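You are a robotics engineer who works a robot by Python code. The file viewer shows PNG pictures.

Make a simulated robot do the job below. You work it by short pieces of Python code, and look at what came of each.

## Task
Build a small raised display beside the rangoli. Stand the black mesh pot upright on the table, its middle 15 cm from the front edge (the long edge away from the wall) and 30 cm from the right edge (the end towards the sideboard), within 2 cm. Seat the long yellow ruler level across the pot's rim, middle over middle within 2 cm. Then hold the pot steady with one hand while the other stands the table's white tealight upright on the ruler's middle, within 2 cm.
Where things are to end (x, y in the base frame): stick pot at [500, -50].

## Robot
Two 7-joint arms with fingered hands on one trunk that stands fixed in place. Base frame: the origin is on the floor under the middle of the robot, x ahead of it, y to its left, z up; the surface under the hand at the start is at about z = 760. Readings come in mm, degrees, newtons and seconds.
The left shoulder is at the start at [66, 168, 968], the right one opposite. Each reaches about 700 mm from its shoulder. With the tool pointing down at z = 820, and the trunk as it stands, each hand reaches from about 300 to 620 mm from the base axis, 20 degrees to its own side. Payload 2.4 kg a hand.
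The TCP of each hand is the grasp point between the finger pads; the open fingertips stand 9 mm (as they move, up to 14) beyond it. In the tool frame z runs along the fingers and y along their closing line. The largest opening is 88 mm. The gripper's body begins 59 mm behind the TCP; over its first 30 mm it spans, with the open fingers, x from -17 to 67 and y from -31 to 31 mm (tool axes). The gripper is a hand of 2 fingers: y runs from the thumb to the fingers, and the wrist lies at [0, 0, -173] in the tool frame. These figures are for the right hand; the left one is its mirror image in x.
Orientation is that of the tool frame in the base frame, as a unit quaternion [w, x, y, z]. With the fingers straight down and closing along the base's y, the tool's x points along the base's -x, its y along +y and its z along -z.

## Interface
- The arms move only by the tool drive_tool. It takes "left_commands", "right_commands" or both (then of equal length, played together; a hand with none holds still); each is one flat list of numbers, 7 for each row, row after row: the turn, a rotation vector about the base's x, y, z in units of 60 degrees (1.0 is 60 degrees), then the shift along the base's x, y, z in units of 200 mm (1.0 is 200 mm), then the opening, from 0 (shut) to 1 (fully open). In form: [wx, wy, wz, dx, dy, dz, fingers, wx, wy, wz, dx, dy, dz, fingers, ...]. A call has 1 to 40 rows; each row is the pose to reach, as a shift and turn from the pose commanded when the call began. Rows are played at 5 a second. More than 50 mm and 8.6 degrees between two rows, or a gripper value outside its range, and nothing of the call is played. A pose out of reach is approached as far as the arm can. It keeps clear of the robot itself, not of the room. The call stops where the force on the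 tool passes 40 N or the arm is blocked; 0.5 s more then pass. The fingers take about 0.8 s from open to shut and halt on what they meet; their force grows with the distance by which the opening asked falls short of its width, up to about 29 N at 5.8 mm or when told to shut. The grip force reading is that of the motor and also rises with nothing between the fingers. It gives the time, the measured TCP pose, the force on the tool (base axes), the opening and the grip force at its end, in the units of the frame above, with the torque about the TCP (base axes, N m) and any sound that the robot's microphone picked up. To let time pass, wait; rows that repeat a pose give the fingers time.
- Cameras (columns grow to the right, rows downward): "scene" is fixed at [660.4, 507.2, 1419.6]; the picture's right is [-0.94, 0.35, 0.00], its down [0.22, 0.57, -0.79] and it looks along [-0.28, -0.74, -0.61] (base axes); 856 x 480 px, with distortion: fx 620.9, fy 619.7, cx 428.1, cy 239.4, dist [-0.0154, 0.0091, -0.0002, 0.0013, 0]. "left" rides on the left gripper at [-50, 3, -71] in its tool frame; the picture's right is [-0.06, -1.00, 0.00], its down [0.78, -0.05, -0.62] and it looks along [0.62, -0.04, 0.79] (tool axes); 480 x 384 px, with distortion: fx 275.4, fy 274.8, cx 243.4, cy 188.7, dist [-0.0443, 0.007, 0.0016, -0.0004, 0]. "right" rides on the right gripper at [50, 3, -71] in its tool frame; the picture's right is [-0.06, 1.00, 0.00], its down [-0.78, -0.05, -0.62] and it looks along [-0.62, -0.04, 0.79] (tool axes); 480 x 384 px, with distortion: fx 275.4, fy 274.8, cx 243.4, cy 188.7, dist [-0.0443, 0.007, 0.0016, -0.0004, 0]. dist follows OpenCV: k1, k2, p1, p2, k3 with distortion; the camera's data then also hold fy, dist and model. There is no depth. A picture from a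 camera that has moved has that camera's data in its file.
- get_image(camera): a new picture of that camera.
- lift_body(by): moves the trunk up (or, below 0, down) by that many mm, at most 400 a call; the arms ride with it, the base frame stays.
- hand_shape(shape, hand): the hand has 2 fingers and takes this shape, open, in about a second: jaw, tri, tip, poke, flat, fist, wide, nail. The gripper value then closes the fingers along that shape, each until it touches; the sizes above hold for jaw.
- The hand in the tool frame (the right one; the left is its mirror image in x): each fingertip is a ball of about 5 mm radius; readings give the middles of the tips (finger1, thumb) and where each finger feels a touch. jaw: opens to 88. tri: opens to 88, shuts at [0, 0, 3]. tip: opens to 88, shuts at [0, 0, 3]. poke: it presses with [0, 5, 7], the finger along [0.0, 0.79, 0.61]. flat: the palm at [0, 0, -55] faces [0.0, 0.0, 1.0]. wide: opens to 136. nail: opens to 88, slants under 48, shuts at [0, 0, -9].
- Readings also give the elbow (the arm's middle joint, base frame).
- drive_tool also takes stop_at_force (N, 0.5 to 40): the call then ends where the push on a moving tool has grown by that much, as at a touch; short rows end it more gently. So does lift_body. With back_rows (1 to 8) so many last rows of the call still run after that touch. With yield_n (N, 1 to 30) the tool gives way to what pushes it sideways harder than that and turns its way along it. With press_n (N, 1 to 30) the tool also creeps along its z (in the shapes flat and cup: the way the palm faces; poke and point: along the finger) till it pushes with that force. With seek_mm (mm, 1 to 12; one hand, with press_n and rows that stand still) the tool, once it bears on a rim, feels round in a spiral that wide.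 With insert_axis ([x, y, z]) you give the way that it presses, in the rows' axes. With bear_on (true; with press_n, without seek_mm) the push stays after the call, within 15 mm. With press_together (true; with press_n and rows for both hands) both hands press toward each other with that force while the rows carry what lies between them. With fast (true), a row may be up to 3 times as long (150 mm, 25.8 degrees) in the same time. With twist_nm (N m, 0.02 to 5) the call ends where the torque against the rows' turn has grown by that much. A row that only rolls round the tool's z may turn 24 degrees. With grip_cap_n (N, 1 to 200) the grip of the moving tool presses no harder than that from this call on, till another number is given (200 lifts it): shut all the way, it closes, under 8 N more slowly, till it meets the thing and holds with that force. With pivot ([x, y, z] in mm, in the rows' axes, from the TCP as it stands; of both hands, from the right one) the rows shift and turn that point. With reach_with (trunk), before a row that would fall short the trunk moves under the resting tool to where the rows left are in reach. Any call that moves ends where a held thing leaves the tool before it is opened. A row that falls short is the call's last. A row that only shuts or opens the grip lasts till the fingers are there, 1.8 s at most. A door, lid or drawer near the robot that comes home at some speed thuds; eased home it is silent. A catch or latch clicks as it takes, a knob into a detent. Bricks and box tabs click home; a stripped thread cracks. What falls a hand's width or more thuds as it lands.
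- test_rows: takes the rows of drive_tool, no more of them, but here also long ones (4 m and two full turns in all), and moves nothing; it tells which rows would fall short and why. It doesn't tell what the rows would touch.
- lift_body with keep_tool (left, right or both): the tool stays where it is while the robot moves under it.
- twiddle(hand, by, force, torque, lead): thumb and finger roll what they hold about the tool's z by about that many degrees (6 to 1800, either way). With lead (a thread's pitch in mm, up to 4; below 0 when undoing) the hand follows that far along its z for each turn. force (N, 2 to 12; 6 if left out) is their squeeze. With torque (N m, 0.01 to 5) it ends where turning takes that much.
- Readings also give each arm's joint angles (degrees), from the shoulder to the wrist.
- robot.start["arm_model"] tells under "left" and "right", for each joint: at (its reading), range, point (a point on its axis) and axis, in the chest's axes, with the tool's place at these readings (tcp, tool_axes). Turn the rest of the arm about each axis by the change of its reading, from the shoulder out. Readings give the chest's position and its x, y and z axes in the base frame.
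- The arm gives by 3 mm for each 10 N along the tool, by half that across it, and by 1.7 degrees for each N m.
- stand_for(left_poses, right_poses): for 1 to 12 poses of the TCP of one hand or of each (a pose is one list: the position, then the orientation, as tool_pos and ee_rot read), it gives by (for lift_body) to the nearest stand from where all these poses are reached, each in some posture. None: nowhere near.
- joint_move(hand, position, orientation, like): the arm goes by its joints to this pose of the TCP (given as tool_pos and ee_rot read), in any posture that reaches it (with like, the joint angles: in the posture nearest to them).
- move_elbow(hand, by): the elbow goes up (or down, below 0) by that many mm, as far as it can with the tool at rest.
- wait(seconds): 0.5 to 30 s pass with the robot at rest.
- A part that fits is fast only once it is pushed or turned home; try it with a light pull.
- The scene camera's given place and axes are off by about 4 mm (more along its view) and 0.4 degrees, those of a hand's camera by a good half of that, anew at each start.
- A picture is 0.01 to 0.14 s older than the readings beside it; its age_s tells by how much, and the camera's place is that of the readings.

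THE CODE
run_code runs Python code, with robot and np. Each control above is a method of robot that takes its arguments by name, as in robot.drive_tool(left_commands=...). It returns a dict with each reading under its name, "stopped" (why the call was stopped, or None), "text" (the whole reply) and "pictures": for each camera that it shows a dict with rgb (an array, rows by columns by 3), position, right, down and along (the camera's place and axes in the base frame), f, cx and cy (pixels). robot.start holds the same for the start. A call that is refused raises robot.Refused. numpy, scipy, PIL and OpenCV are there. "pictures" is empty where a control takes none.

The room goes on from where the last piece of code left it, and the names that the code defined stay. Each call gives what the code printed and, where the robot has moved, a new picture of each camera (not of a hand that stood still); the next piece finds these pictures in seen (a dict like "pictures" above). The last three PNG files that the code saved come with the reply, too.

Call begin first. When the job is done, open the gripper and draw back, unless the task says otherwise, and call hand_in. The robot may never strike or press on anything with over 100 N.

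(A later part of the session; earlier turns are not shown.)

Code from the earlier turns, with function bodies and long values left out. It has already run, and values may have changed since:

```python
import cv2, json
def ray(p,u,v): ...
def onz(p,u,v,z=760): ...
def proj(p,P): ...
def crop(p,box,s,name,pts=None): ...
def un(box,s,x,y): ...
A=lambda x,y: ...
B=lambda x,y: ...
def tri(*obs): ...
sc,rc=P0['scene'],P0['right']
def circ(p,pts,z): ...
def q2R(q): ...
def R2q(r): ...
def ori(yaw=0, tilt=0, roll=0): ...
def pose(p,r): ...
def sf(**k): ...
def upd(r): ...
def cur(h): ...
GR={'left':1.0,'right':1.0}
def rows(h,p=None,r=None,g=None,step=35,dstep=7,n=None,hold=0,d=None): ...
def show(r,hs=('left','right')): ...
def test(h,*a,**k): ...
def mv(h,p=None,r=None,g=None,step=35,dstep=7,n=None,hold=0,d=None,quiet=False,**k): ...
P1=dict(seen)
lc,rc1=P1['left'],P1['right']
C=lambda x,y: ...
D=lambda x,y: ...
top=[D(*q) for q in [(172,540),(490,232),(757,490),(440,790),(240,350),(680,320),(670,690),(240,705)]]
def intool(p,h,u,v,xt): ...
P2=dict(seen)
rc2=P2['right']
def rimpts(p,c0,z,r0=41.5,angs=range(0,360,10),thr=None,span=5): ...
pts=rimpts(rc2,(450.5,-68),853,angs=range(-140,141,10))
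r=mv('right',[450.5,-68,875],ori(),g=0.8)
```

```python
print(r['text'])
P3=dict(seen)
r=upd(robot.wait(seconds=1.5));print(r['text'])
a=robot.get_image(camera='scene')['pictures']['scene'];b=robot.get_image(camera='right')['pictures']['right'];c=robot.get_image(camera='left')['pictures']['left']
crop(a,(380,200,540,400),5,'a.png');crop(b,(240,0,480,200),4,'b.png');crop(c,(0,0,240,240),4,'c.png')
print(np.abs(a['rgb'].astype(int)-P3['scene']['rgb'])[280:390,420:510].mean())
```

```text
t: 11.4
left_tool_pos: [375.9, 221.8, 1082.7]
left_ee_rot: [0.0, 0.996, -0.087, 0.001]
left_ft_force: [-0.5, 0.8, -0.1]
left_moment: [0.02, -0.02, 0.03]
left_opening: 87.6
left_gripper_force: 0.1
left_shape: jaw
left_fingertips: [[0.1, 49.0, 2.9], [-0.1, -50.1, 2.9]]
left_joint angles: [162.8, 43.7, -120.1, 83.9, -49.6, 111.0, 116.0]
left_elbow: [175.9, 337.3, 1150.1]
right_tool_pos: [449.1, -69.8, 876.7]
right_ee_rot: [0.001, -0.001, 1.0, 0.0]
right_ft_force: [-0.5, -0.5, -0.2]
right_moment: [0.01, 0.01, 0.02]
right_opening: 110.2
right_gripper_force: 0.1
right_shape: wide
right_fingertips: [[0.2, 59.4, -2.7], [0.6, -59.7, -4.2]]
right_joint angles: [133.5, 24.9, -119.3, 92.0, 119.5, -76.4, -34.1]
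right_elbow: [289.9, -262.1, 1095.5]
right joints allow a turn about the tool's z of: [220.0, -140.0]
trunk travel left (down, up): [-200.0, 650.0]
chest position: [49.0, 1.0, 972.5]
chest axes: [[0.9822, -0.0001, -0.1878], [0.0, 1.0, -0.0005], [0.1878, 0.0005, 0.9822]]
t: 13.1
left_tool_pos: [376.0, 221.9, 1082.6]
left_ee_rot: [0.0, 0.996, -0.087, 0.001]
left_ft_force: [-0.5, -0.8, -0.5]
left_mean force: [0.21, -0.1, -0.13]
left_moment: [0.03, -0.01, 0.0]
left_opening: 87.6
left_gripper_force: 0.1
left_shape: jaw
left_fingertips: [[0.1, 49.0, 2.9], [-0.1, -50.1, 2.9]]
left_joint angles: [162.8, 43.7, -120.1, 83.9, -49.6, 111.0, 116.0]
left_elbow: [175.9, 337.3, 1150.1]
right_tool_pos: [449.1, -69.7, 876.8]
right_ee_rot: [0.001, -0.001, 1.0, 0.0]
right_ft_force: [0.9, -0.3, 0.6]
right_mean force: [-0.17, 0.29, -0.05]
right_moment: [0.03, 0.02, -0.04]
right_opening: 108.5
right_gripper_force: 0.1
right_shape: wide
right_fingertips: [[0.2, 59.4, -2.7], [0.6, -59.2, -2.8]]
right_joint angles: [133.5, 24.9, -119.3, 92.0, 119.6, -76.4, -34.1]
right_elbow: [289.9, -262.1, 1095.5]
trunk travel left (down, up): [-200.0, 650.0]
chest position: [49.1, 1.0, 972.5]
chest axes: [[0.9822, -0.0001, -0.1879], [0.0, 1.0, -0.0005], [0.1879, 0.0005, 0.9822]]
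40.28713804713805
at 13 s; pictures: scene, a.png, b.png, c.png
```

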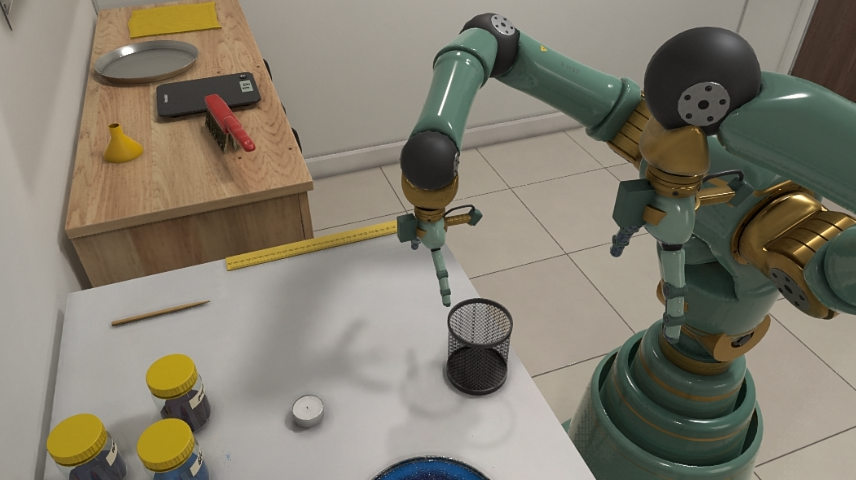

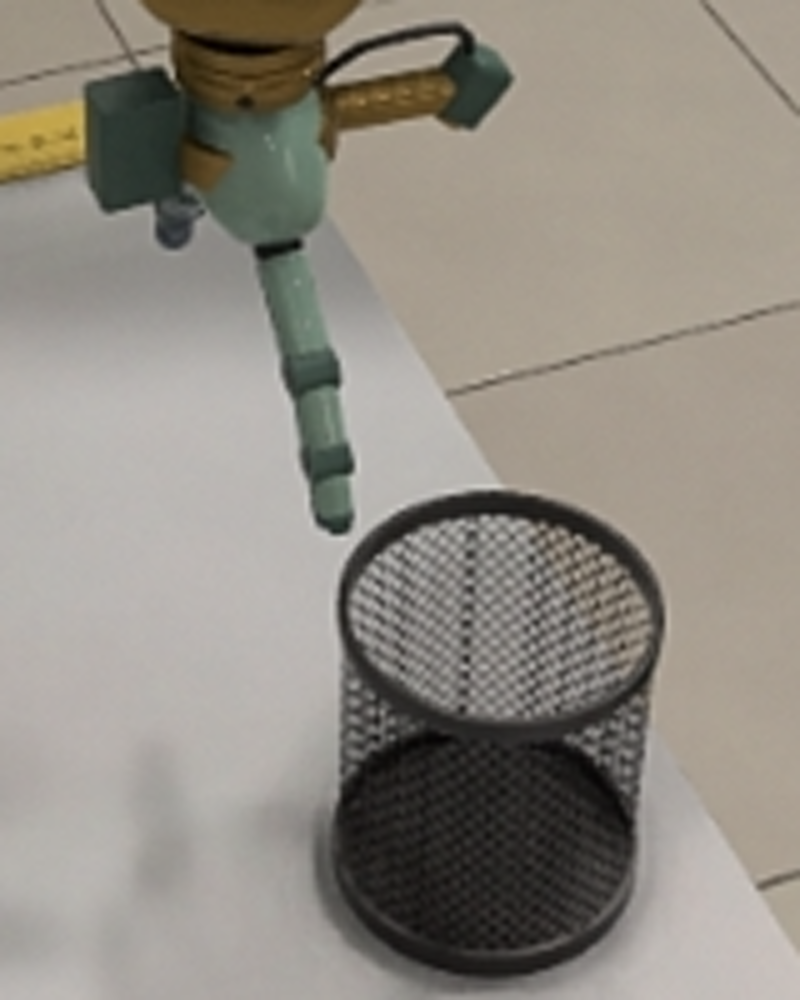

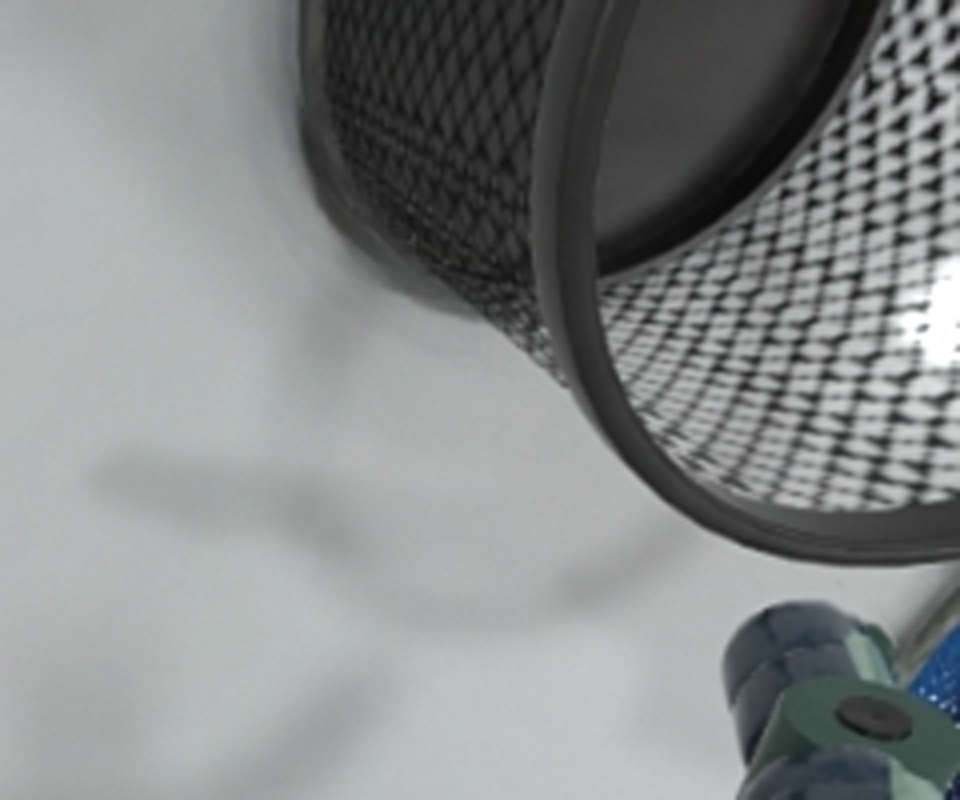

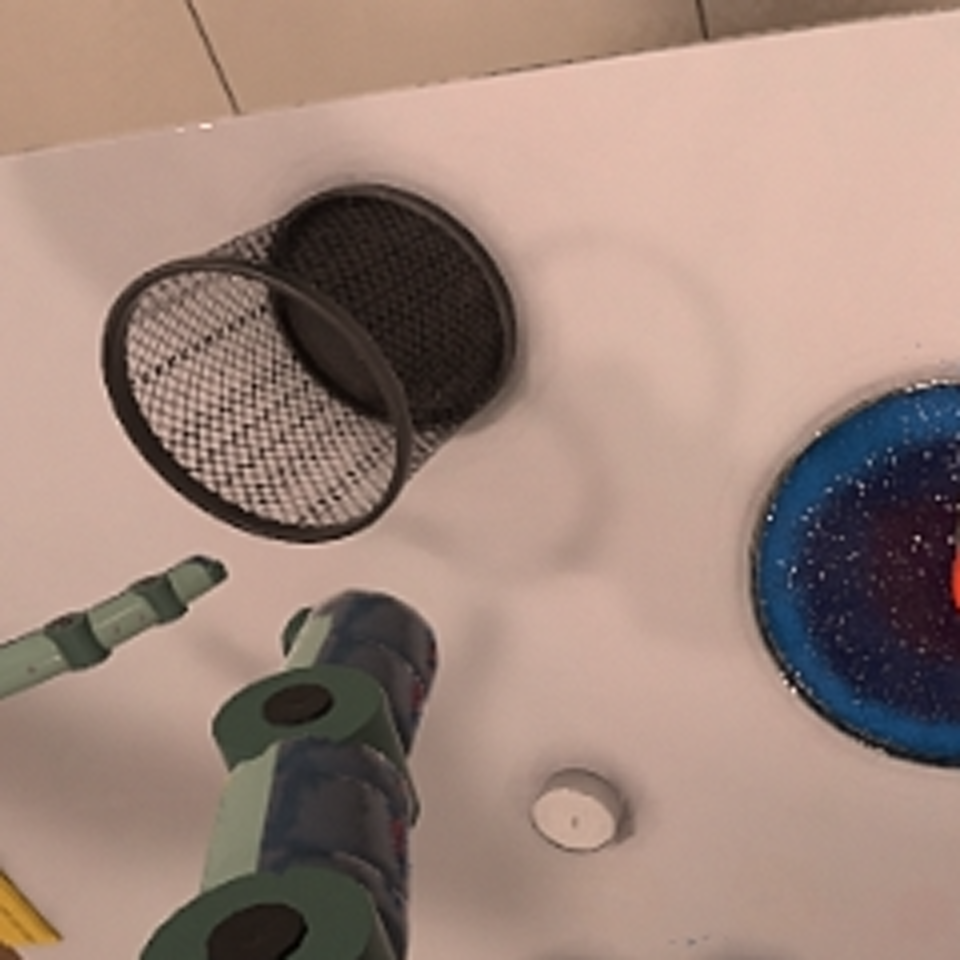

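```python
E=lambda x,y:un((0,0),4,x,y)
cc=circ(c,[E(*q) for q in [(101,355),(210,256),(350,325),(413,450),(310,545),(170,480)]],853);print(cc)
r=upd(robot.wait(seconds=2))
a2=robot.get_image(camera='scene')['pictures']['scene']
print('diff',np.abs(a2['rgb'].astype(int)-a['rgb'])[280:400,440:520].mean())
r=mv('right',d=[0,0,35],n=2)
r=mv('right',[cc[0],cc[1],912],ori(),step=25,hold=2)
```

```text
[414.3  14.   42. ]
diff 0.8013194444444445
t 15.9 stopped: None
  right [449.0, -69.1, 912.2] [0.001, -0.002, 1.0, 0.0] F [-0.6, -0.2, -0.6] M [0.02, 0.0, -0.04] open 108.4 gf 0.0 
     J [137.3, 24.1, -118.2, 88.9, 123.4, -80.9, -36.4] elb [280.6, -254.0, 1110.8]
t 17.2 stopped: None
  right [415.8, 14.8, 913.2] [0.001, -0.001, 1.0, -0.001] F [0.0, -0.4, 0.1] M [-0.01, 0.01, -0.01] open 108.4 gf 0.0 
     J [137.4, 12.8, -113.6, 89.8, 126.3, -78.4, -24.4] elb [289.7, -203.1, 1120.0]
at 17 s; pictures: scene, right
```

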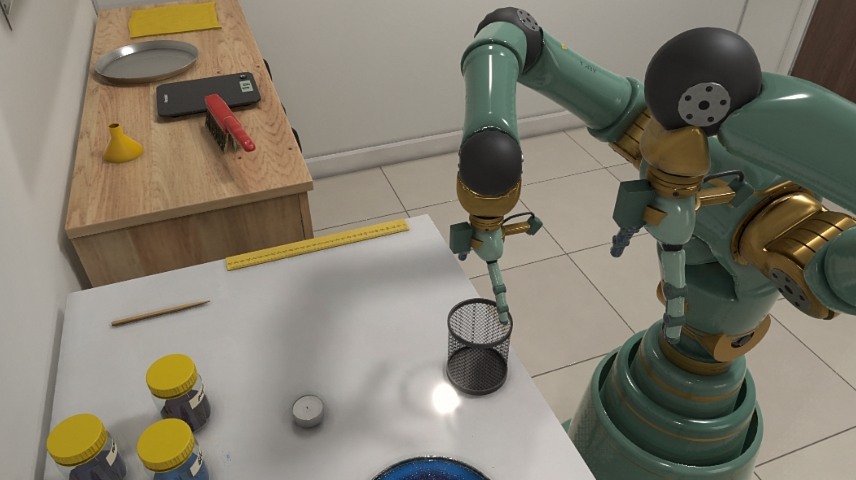

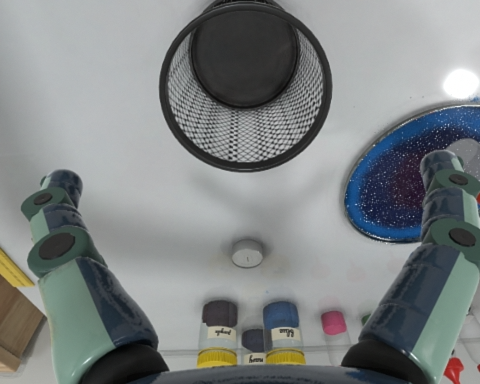

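```python
p=seen['right'];pts=rimpts(p,cc[:2],853,angs=range(-140,141,10));cc=circ(p,pts,853);print(cc,len(pts))
r=mv('right',[cc[0],cc[1],872],ori(),step=12,hold=2)
p=robot.get_image(camera='right')['pictures']['right'];pts=rimpts(p,cc[:2],853,angs=range(-100,101,10));print(circ(p,pts,853),len(pts))
```

```text
[415.8  14.6  42.1] 29
t 18.5 stopped: None
  right [415.2, 15.5, 873.3] [0.002, 0.004, 1.0, 0.0] F [-0.3, 0.0, 0.4] M [0.04, -0.03, 0.0] open 108.4 gf 0.1 
     J [134.1, 12.4, -116.9, 93.4, 123.0, -72.3, -21.7] elb [295.9, -205.2, 1107.6]
[416.7  14.8  42.8] 21
at 19 s; pictures: scene, right
```

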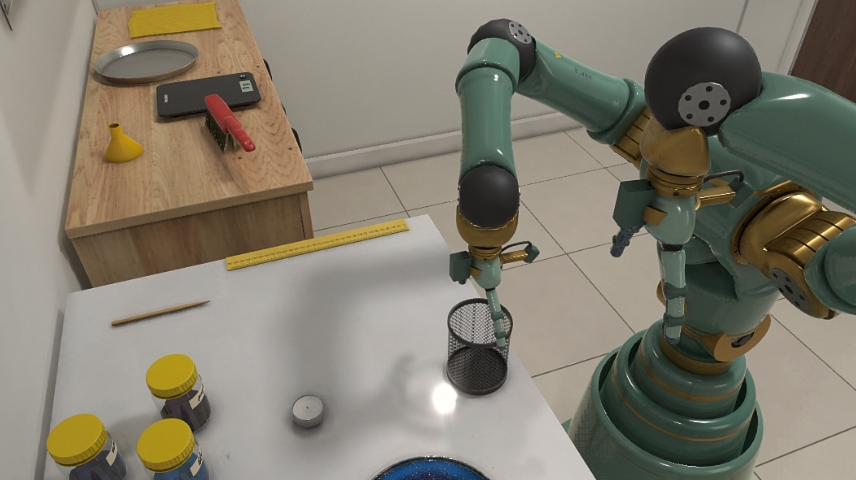

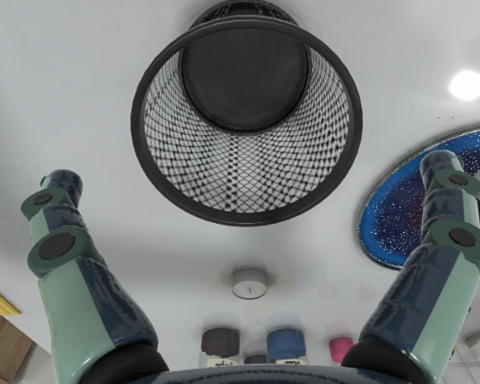

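```python
r=mv('right',[415.5,14.7,847],ori(),step=8,hold=1,stop_at_force=4)
r=mv('right',g=0.0,n=1,hold=5,grip_cap_n=7)
print(r['text'])
```

```text
t 19.9 stopped: None
  right [417.3, 14.1, 843.1] [0.001, -0.001, 1.0, 0.001] F [-1.0, -0.1, 0.3] M [0.0, 0.0, 0.0] open 108.4 gf 0.0 
     J [132.2, 11.7, -119.4, 94.6, 121.1, -68.4, -21.4] elb [302.5, -198.7, 1098.1]
t 22.6 stopped: None
  right [417.3, 14.0, 843.4] [0.001, 0.0, 1.0, 0.001] F [-0.2, 0.6, 0.6] M [0.03, 0.02, 0.0] open 78.5 gf 6.7 
     J [132.2, 11.8, -119.4, 94.6, 121.1, -68.4, -21.4] elb [300.7, -203.7, 1093.8]
  > right_touch: [[0.4, 40.1, -12.9], [1.0, -39.5, -14.3]]
t: 22.6
left_tool_pos: [376.0, 222.3, 1082.5]
left_ee_rot: [0.0, 0.996, -0.087, 0.001]
left_ft_force: [-0.2, -0.7, -0.4]
left_mean force: [-0.09, 0.08, -0.1]
left_moment: [-0.01, 0.01, -0.01]
left_opening: 87.6
left_gripper_force: 0.2
left_shape: jaw
left_fingertips: [[0.1, 49.0, 2.9], [-0.1, -50.1, 2.9]]
left_joint angles: [162.9, 43.6, -120.0, 83.6, -49.6, 111.2, 115.9]
left_elbow: [178.3, 339.2, 1151.6]
right_tool_pos: [417.3, 14.0, 843.4]
right_ee_rot: [0.001, 0.0, 1.0, 0.001]
right_ft_force: [-0.2, 0.6, 0.6]
right_mean force: [0.17, -0.03, 0.35]
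right_moment: [0.03, 0.02, 0.0]
right_opening: 78.5
right_gripper_force: 6.7
right_shape: wide
right_fingertips: [[0.1, 43.0, 4.0], [-0.7, -43.3, 4.1]]
right_touch: [[0.4, 40.1, -12.9], [1.0, -39.5, -14.3]]
right_joint angles: [132.2, 11.8, -119.4, 94.6, 121.1, -68.4, -21.4]
right_elbow: [300.7, -203.7, 1093.8]
right joints allow a turn about the tool's z of: [210.0, -150.0]
trunk travel left (down, up): [-200.0, 650.0]
chest position: [49.9, 0.9, 971.5]
chest axes: [[0.982, -0.0002, -0.189], [0.0, 1.0, -0.0009], [0.189, 0.0009, 0.982]]
at 23 s; pictures: scene, right
```

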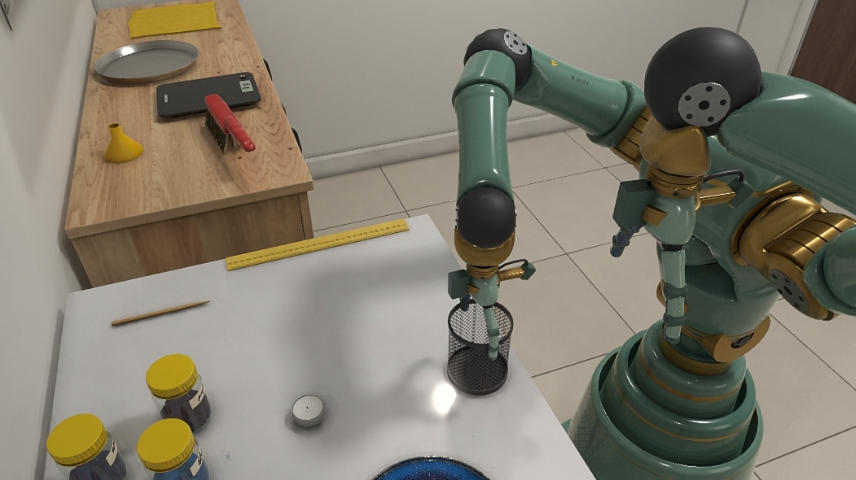

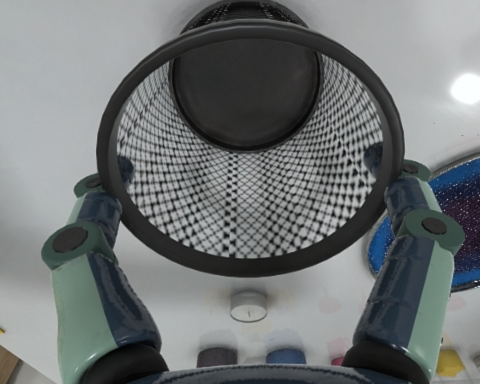

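```python
Pg=seen['right']
r=mv('right',d=[0,0,20],n=4,hold=4);print(r['right_mean force'])
```

```text
t 24.2 stopped: None
  right [415.2, 14.5, 864.3] [0.001, -0.001, 1.0, 0.001] F [-0.2, 0.9, -0.9] M [-0.02, 0.02, -0.02] open 78.5 gf 6.9 
     J [133.8, 12.3, -117.4, 93.6, 122.5, -71.5, -22.2] elb [298.7, -203.9, 1105.7]
  > right_touch: [[0.7, 39.6, -13.2], [0.9, -39.6, -13.2]]
[-0.06, 0.25, -1.0]
at 24 s; pictures: scene, right
```

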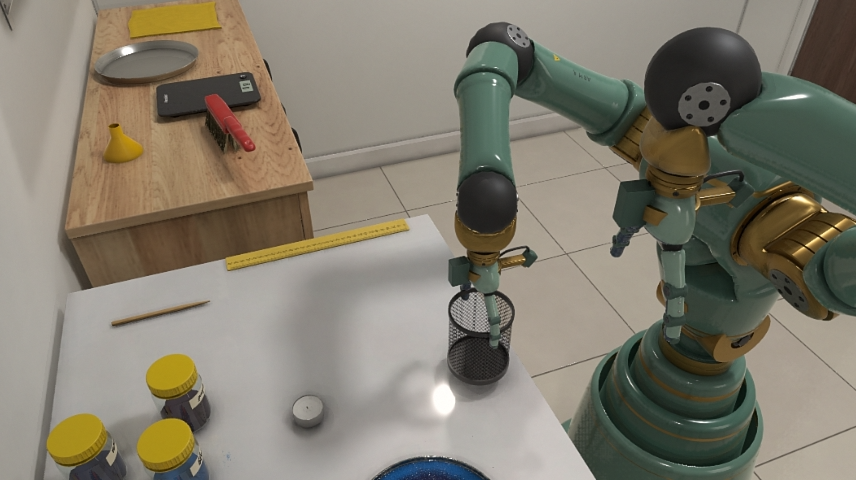

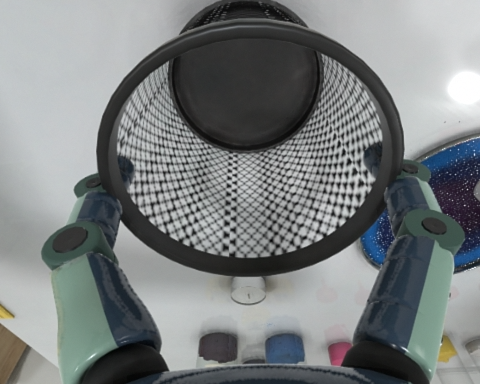

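```python
r=mv('right',[500.5,-50,863],ori(),step=14,hold=2)
p0,_=cur('right')
r=mv('right',[500.5,-50,851],step=4,hold=1)
r=mv('right',d=[0,0,-12],n=12,stop_at_force=2.5)
r=upd(robot.wait(seconds=0.6));print(r['right_mean force'],r['right_tool_pos'])
```

```text
t 26.3 stopped: None
  right [500.4, -50.8, 865.3] [-0.001, 0.001, 1.0, 0.001] F [0.1, 1.2, -0.5] M [0.03, -0.01, -0.02] open 79.4 gf 7.1 
     J [127.9, 15.4, -120.2, 72.7, 122.0, -78.5, -43.1] elb [311.2, -217.8, 1075.0]
  > right_touch: [[0.3, 39.7, -12.9], [1.2, -39.3, -12.7]]
t 27.4 stopped: None
  right [501.2, -49.9, 848.1] [0.0, 0.0, 1.0, 0.001] F [0.3, -0.3, -1.4] M [0.01, -0.01, 0.0] open 79.4 gf 6.5 
     J [126.1, 15.4, -120.5, 73.4, 120.7, -76.7, -42.3] elb [313.3, -217.6, 1065.8]
  > right_touch: [[1.0, 39.8, -12.9], [1.1, -38.6, -13.1]]
t 29.1 stopped: stopped in row 6 (right hand): the force on the tool changed by as much as was asked; the commanded pose now lies on the row's line, as far along as the tool got
  right [501.0, -49.7, 845.0] [-0.001, 0.001, 1.0, 0.001] F [-0.6, -0.3, 0.1] M [0.0, 0.0, -0.01] open 79.4 gf 7.2 
     J [125.7, 15.6, -120.5, 73.7, 120.3, -76.2, -42.1] elb [313.5, -220.0, 1067.0]
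  > right_touch: [[1.0, 40.0, -12.4], [0.6, -38.1, -12.2]]
[0.13, -0.26, 0.34] [501.0, -49.6, 845.0]
at 30 s; pictures: scene, right
```

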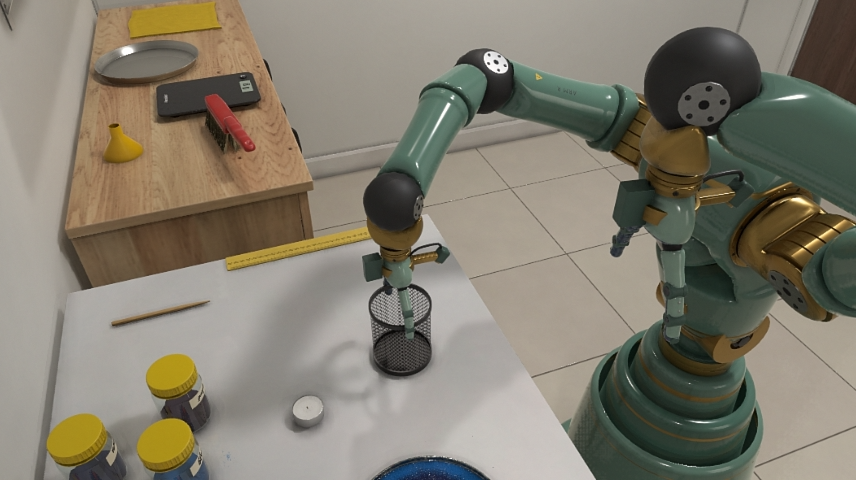

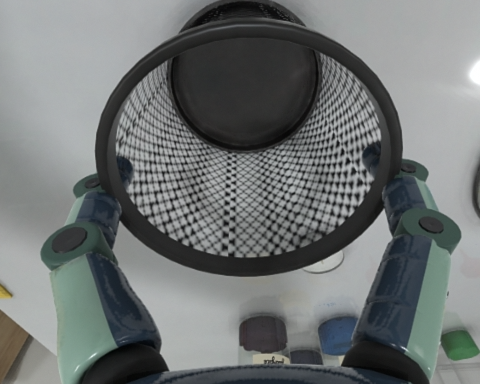

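```python
r=mv('right',g=0.8,n=1,hold=4)
r=mv('right',d=[0,0,75],step=15,hold=2)
p=robot.get_image(camera='right')['pictures']['right'];pts=rimpts(p,(500,-50),855,angs=range(-140,141,10));pot=circ(p,pts,855);print(pot,len(pts))
```

```text
t 31.9 stopped: None
  right [501.0, -49.6, 845.0] [0.0, 0.001, 1.0, 0.001] F [-0.1, -0.1, 0.1] M [0.02, 0.0, 0.04] open 108.6 gf 0.0 
     J [125.7, 15.5, -120.5, 73.7, 120.3, -76.3, -42.1] elb [315.4, -216.1, 1067.3]
t 33.4 stopped: None
  right [501.8, -48.7, 920.3] [-0.001, 0.0, 1.0, 0.001] F [0.4, 0.1, -0.3] M [0.01, -0.05, 0.02] open 108.6 gf 0.1 
     J [132.4, 13.9, -117.1, 66.7, 125.1, -86.8, -45.7] elb [300.1, -210.4, 1091.9]
[498.3 -48.8  41.5] 29
at 33 s; pictures: scene, right
```

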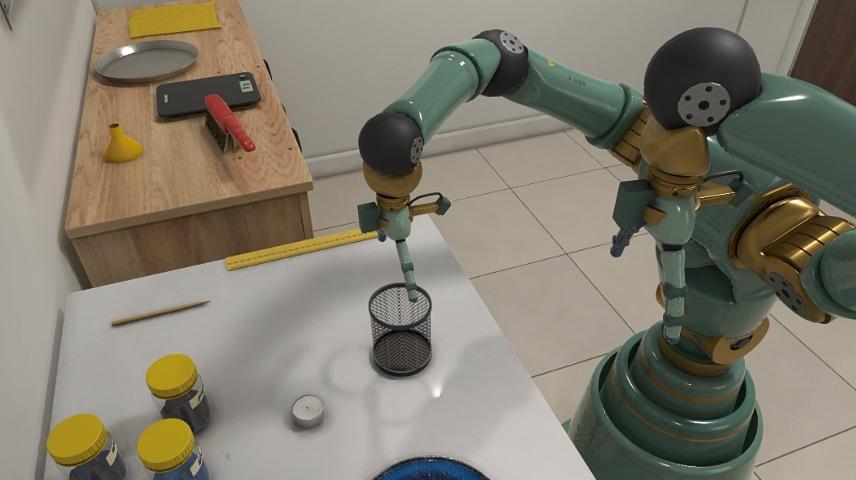

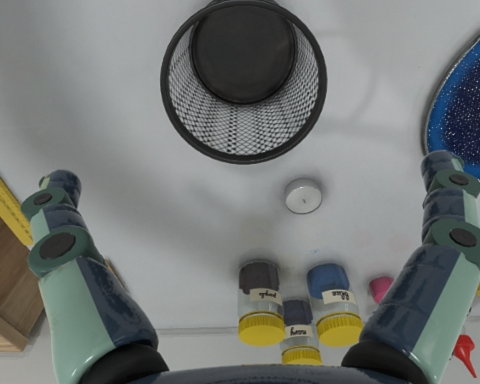

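```python
print('sideboard',tri((sc,(312,182)),(rc,(146,65))))
r=mv('right',[470,-320,920],ori(),step=30,hold=1)
r=upd(robot.hand_shape(shape='nail',hand='right'));print(r['right_fingertips'],r['right_opening']);GR['right']=1.0
p=robot.get_image(camera='right')['pictures']['right'];Pr1=p
crop(p,(140,0,340,300),4,'a.png')
test('right',[550,-331,765],ori())
```

```text
sideboard (array([ 461.2, -355.9,  838.1]), [79.0, 79.0])
t 36.6 stopped: None
  right [470.6, -320.0, 919.8] [-0.001, 0.001, 1.0, 0.001] F [-0.3, -0.2, 0.6] M [-0.01, -0.01, -0.01] open 108.6 gf 0.1 
     J [139.6, 51.9, -124.4, 74.7, 112.5, -93.8, -73.6] elb [220.9, -369.1, 1065.8]
[[-0.2, 49.9, 3.0], [-0.1, -50.0, 3.2]] 87.4
every row is in reach
right fingertips at the last pose, as now bent (base frame): [[549.0, -282.0, 761.0], [549.0, -382.0, 761.0]]
at 37 s; pictures: scene, right, a.png
```

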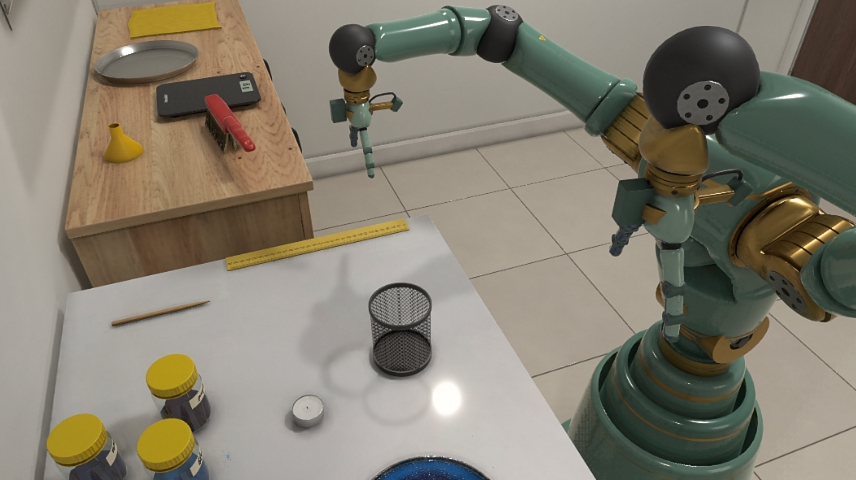

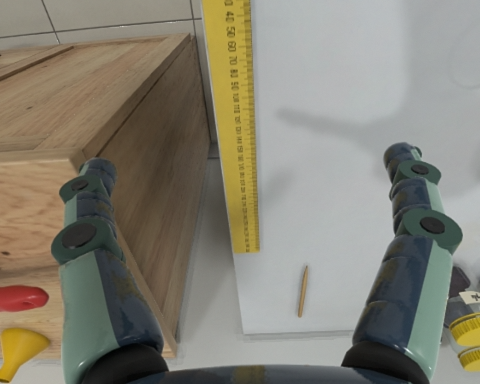

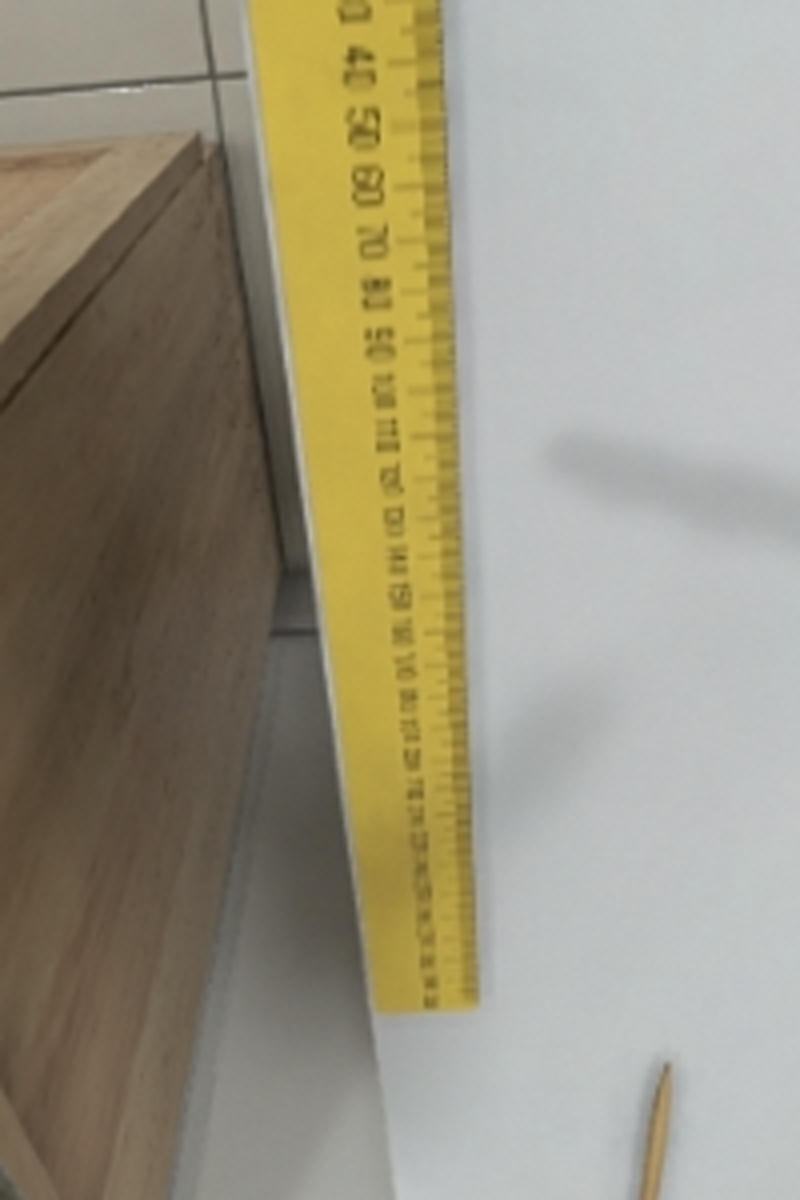

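```python
F=lambda x,y:un((140,0),4,x,y)
for n,q in [('out far',(374,1013)),('in far',(480,1009)),('out near',(247,0)),('in near',(441,0)),('out mid',(322,600)),('in mid',(466,596)),('150',(400,596)),('50',(362,127)),('100',(386,392))]:
    print(n,onz(Pr1,*F(*q),762),onz(Pr1,*F(*q),764))
print(tri((Pr1,F(374,1013)),(rc,B(196,646))),tri((Pr1,F(480,1009)),(rc,B(243,643))),tri((Pr1,F(668,1062)),(rc,B(338,673))))
print('sideboard',tri((sc,(312,182)),(Pr1,(80,149))))
for g in (0.6,0.5,0.4,0.3):
    r=mv('right',g=g,n=1,hold=2,quiet=True);print(g,r['right_opening'],r['right_fingertips'])
r=mv('right',[500,-331,830],ori(),g=0.52,step=20,hold=2)
Pr2=robot.get_image(camera='right')['pictures']['right']
crop(Pr2,(120,0,360,384),3,'a.png')
```

```text
out far [ 705.6 -348.7  762. ] [ 703.1 -348.4  764. ]
in far [ 705.7 -314.2  762. ] [ 703.3 -314.2  764. ]
out near [ 430.  -347.8  762. ] [ 429.9 -347.6  764. ]
in near [ 432.1 -314.   762. ] [ 432.  -314.1  764. ]
out mid [ 551.1 -348.1  762. ] [ 550.  -347.9  764. ]
in mid [ 552.2 -313.8  762. ] [ 551.  -313.8  764. ]
150 [ 551.2 -329.5  762. ] [ 550.1 -329.4  764. ]
50 [ 451.3 -329.6  762. ] [ 451.  -329.5  764. ]
100 [ 501.6 -329.   762. ] [ 500.9 -328.9  764. ]
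(array([ 705.8, -348.4,  761.4]), [0.4, 0.4]) (array([ 702.4, -313.9,  764.2]), [0.5, 0.5]) (array([ 739.2, -250.2,  761. ]), [0.4, 0.4])
sideboard (array([ 518.3, -450.5,  814.5]), [5.3, 5.3])
0.6 53.3 [[0.4, 29.7, -5.7], [-0.1, -30.4, -5.7]]
0.5 41.8 [[0.2, 26.8, -7.8], [0.2, -26.8, -9.1]]
0.4 34.1 [[0.3, 23.0, -7.5], [-0.1, -22.9, -8.8]]
0.3 25.5 [[-0.6, 18.4, -8.1], [-0.2, -19.5, -8.8]]
t 44.8 stopped: None
  right [501.7, -332.2, 830.3] [0.0, 0.0, 1.0, 0.002] F [-0.2, -0.4, 0.2] M [-0.01, -0.03, -0.02] open 44.3 gf 0.0 
     J [124.7, 50.0, -123.1, 68.1, 109.5, -82.5, -77.6] elb [245.8, -356.7, 1028.7]
at 45 s; pictures: scene, right, a.png
```

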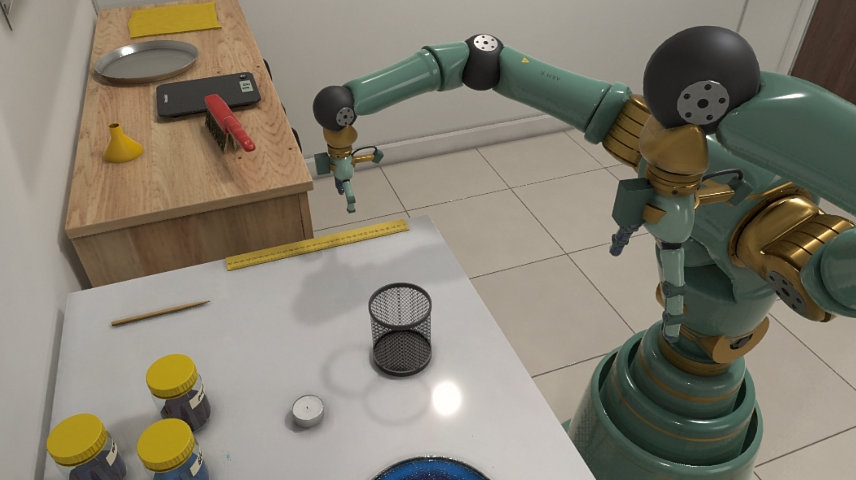

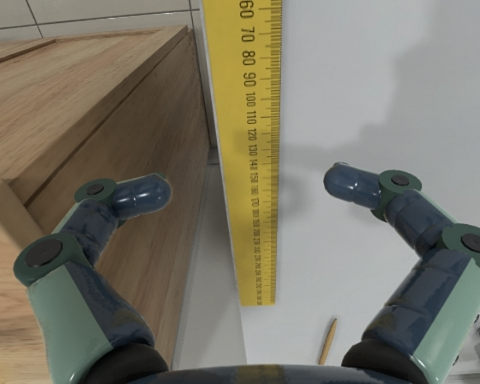

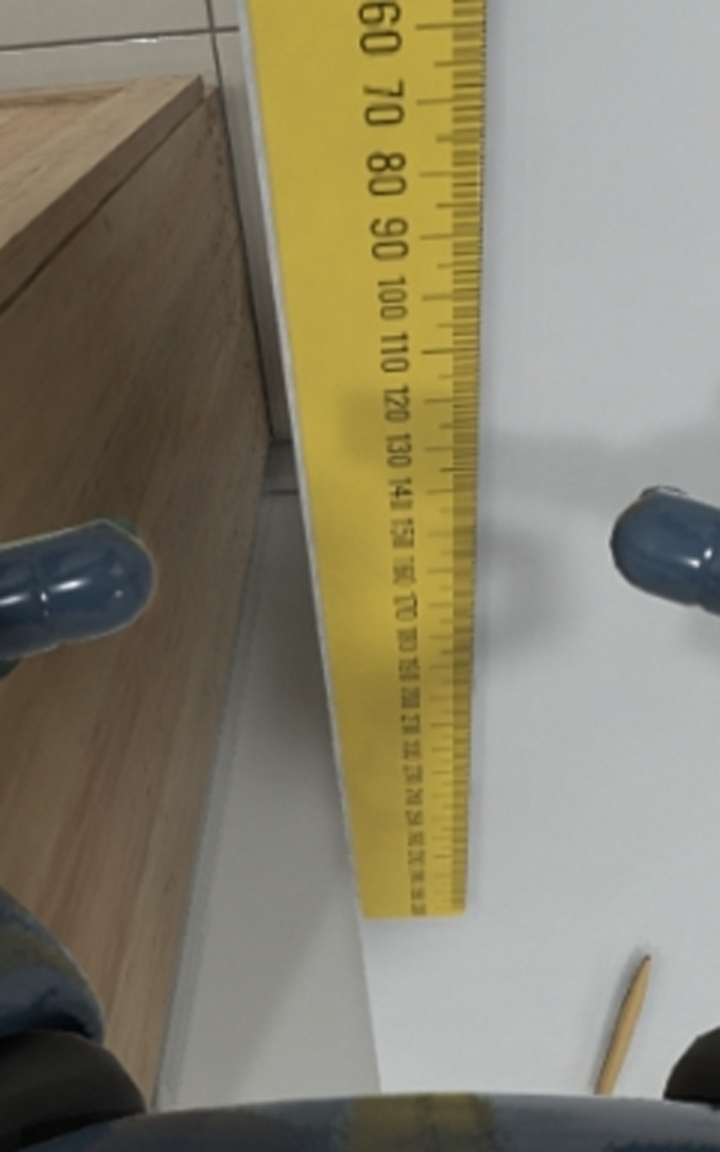

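```python
G=lambda x,y:un((120,0),3,x,y)
for n,q in [('out far',(362,918)),('in far',(466,913)),('out near',(246,0)),('in near',(489,0)),('150',(440,531)),('70',(430,101)),('100',(435,297))]:
    print(n,onz(Pr2,*G(*q),762),onz(Pr2,*G(*q),764))
r=mv('right',[551,-330.5,790],ori(),step=15,hold=2)
r=mv('right',[551,-330.5,772],ori(),step=6,hold=2,stop_at_force=3)
Pr3=robot.get_image(camera='right')['pictures']['right']
crop(Pr3,(120,80,380,280),5,'a.png')
```

```text
out far [ 705. -347.  762.] [ 701.3 -346.7  764. ]
in far [ 704.1 -313.2  762. ] [ 700.5 -313.4  764. ]
out near [ 457.  -346.8  762. ] [ 456.9 -346.6  764. ]
in near [ 459.  -312.6  762. ] [ 458.9 -312.8  764. ]
150 [ 551.3 -320.5  762. ] [ 549.9 -320.6  764. ]
70 [ 471.5 -321.2  762. ] [ 471.2 -321.3  764. ]
100 [ 501.8 -320.9  762. ] [ 501. -321.  764.]
t 46.5 stopped: None
  right [549.2, -329.0, 789.4] [-0.003, -0.001, 1.0, -0.004] F [-0.4, 0.3, 0.7] M [-0.02, 0.0, -0.01] open 44.3 gf 0.1 
     J [111.1, 36.4, -119.3, 41.8, 112.6, -81.3, -88.5] elb [298.6, -311.3, 991.4]
t 48.3 stopped: None
  right [549.8, -331.5, 771.3] [0.002, -0.001, 1.0, -0.001] F [-0.5, 0.8, 0.4] M [0.01, 0.02, 0.0] open 44.3 gf 0.2 
     J [108.7, 36.6, -118.5, 41.1, 112.3, -79.1, -89.3] elb [299.9, -309.6, 980.4]
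at 48 s; pictures: scene, right, a.png
```

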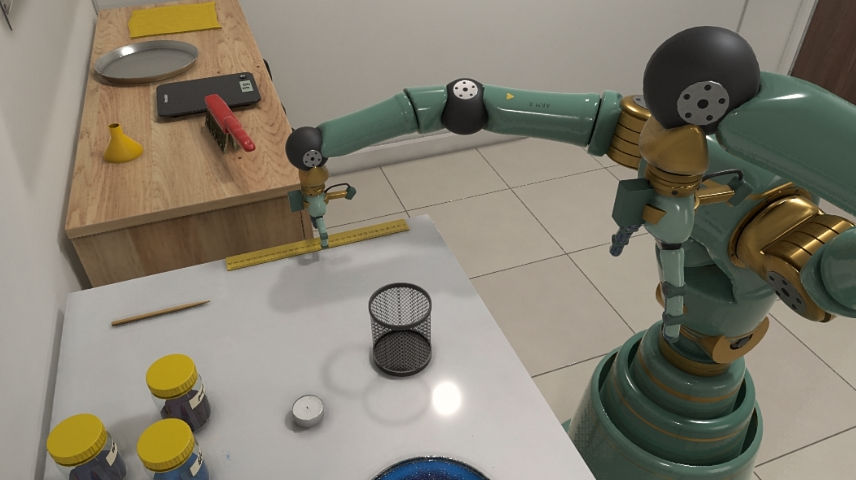

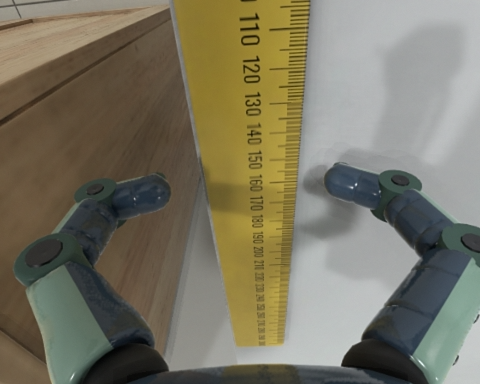

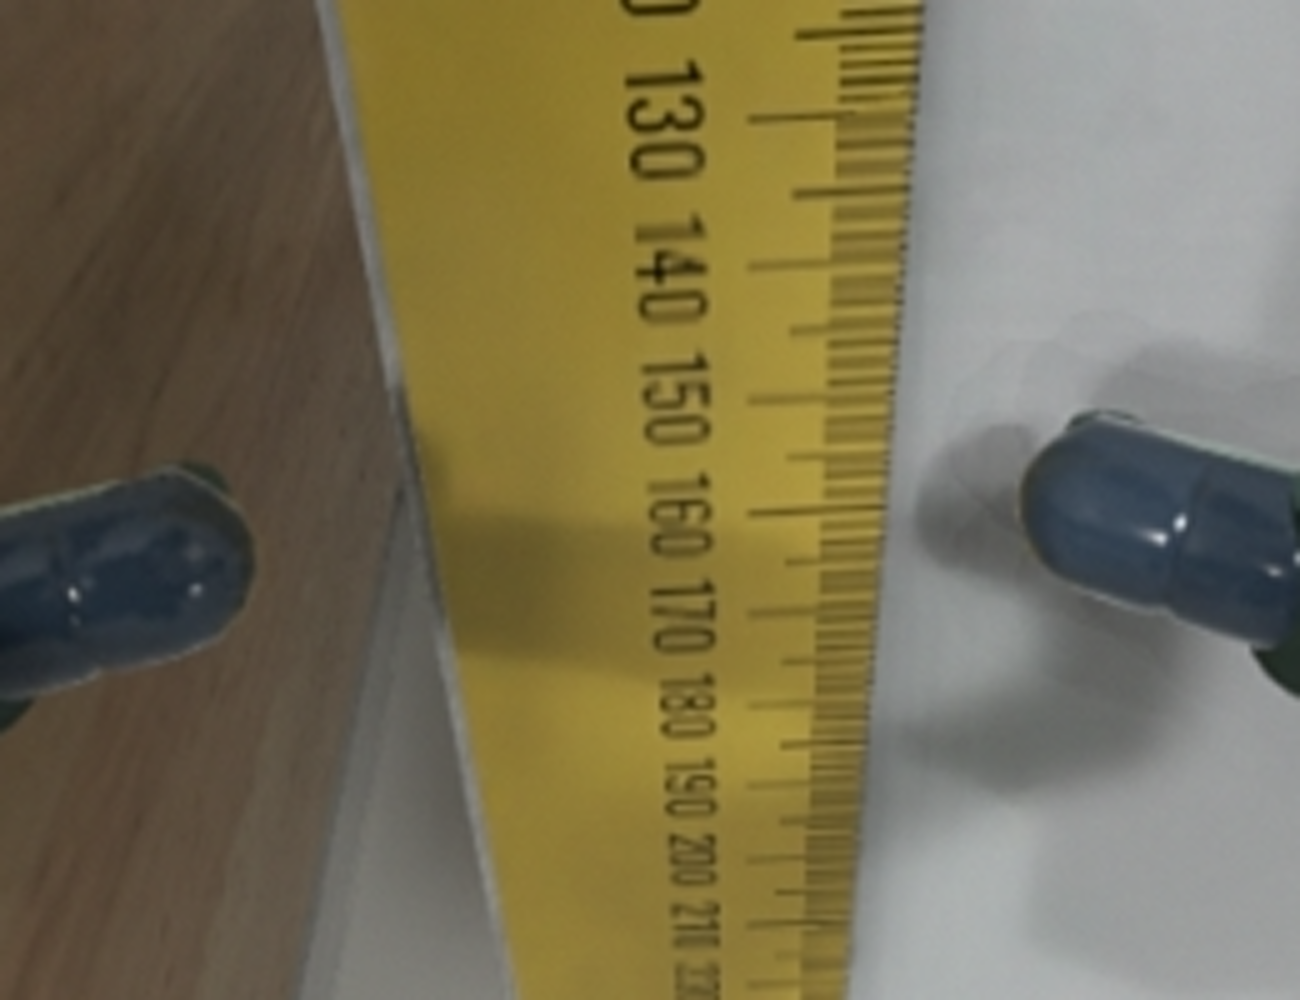

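```python
H=lambda x,y:un((120,80),5,x,y)
for n,q in [('150 in',(893,398)),('150 out',(410,410)),('130',(918,114)),('200',(860,857))]:
    print(n,onz(Pr3,*H(*q),762),onz(Pr3,*H(*q),763),onz(Pr3,*H(*q),764))
r=mv('right',[551,-330.5,764],n=3,hold=1,stop_at_force=2)
r=mv('right',n=1,hold=7,press_n=2)
print(r['text'])
Pr4=robot.get_image(camera='right')['pictures']['right']
crop(Pr4,(120,80,380,280),5,'a.png')
```

```text
150 in [ 550.7 -313.7  762. ] [ 550.1 -313.9  763. ] [ 549.4 -314.1  764. ]
150 out [ 549.8 -347.2  762. ] [ 549.1 -347.   763. ] [ 548.5 -346.8  764. ]
130 [ 530.4 -313.5  762. ] [ 530.  -313.7  763. ] [ 529.7 -313.9  764. ]
200 [ 600.3 -313.5  762. ] [ 599.1 -313.7  763. ] [ 597.8 -313.9  764. ]
t 49.2 stopped: None
  right [550.7, -332.3, 764.1] [0.002, 0.0, 1.0, -0.001] F [0.3, -0.6, -0.7] M [0.01, 0.02, 0.0] open 44.3 gf 0.2 
     J [107.6, 36.3, -118.3, 40.5, 112.2, -78.4, -89.4] elb [296.5, -306.9, 977.8]
t 51.1 stopped: None
  right [550.5, -333.1, 758.1] [0.002, 0.0, 1.0, -0.001] F [-0.3, -0.3, 0.1] M [-0.01, -0.04, 0.0] open 44.3 gf 0.0 
     J [106.8, 36.4, -118.1, 40.4, 112.0, -77.8, -89.5] elb [300.8, -310.7, 977.0]
t: 51.1
left_tool_pos: [377.2, 219.6, 1083.0]
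left_ee_rot: [0.0, 0.996, -0.087, 0.001]
left_ft_force: [0.5, 0.2, -0.3]
left_mean force: [-0.07, -0.06, -0.17]
left_moment: [-0.04, 0.0, 0.01]
left_opening: 87.6
left_gripper_force: 0.0
left_shape: jaw
left_fingertips: [[0.1, 49.0, 2.9], [-0.1, -50.1, 2.9]]
left_joint angles: [163.3, 43.3, -119.8, 82.9, -49.4, 111.8, 115.7]
left_elbow: [178.1, 334.5, 1148.5]
right_tool_pos: [550.5, -333.1, 758.1]
right_ee_rot: [0.002, 0.0, 1.0, -0.001]
right_ft_force: [-0.3, -0.3, 0.1]
right_mean force: [0.11, 0.15, -0.05]
right_moment: [-0.01, -0.04, 0.0]
right_opening: 44.3
right_gripper_force: 0.0
right_shape: nail
right_fingertips: [[-0.2, 27.6, -7.6], [-0.2, -29.4, -9.5]]
right_joint angles: [106.8, 36.4, -118.1, 40.4, 112.0, -77.8, -89.5]
right_elbow: [300.8, -310.7, 977.0]
right joints allow a turn about the tool's z of: [260.0, -80.0]
trunk travel left (down, up): [-198.0, 652.0]
chest position: [50.9, 0.3, 966.2]
chest axes: [[0.9814, 0.0, -0.1922], [0.0, 1.0, 0.0002], [0.1922, -0.0002, 0.9814]]
at 51 s; pictures: scene, right, a.png
```

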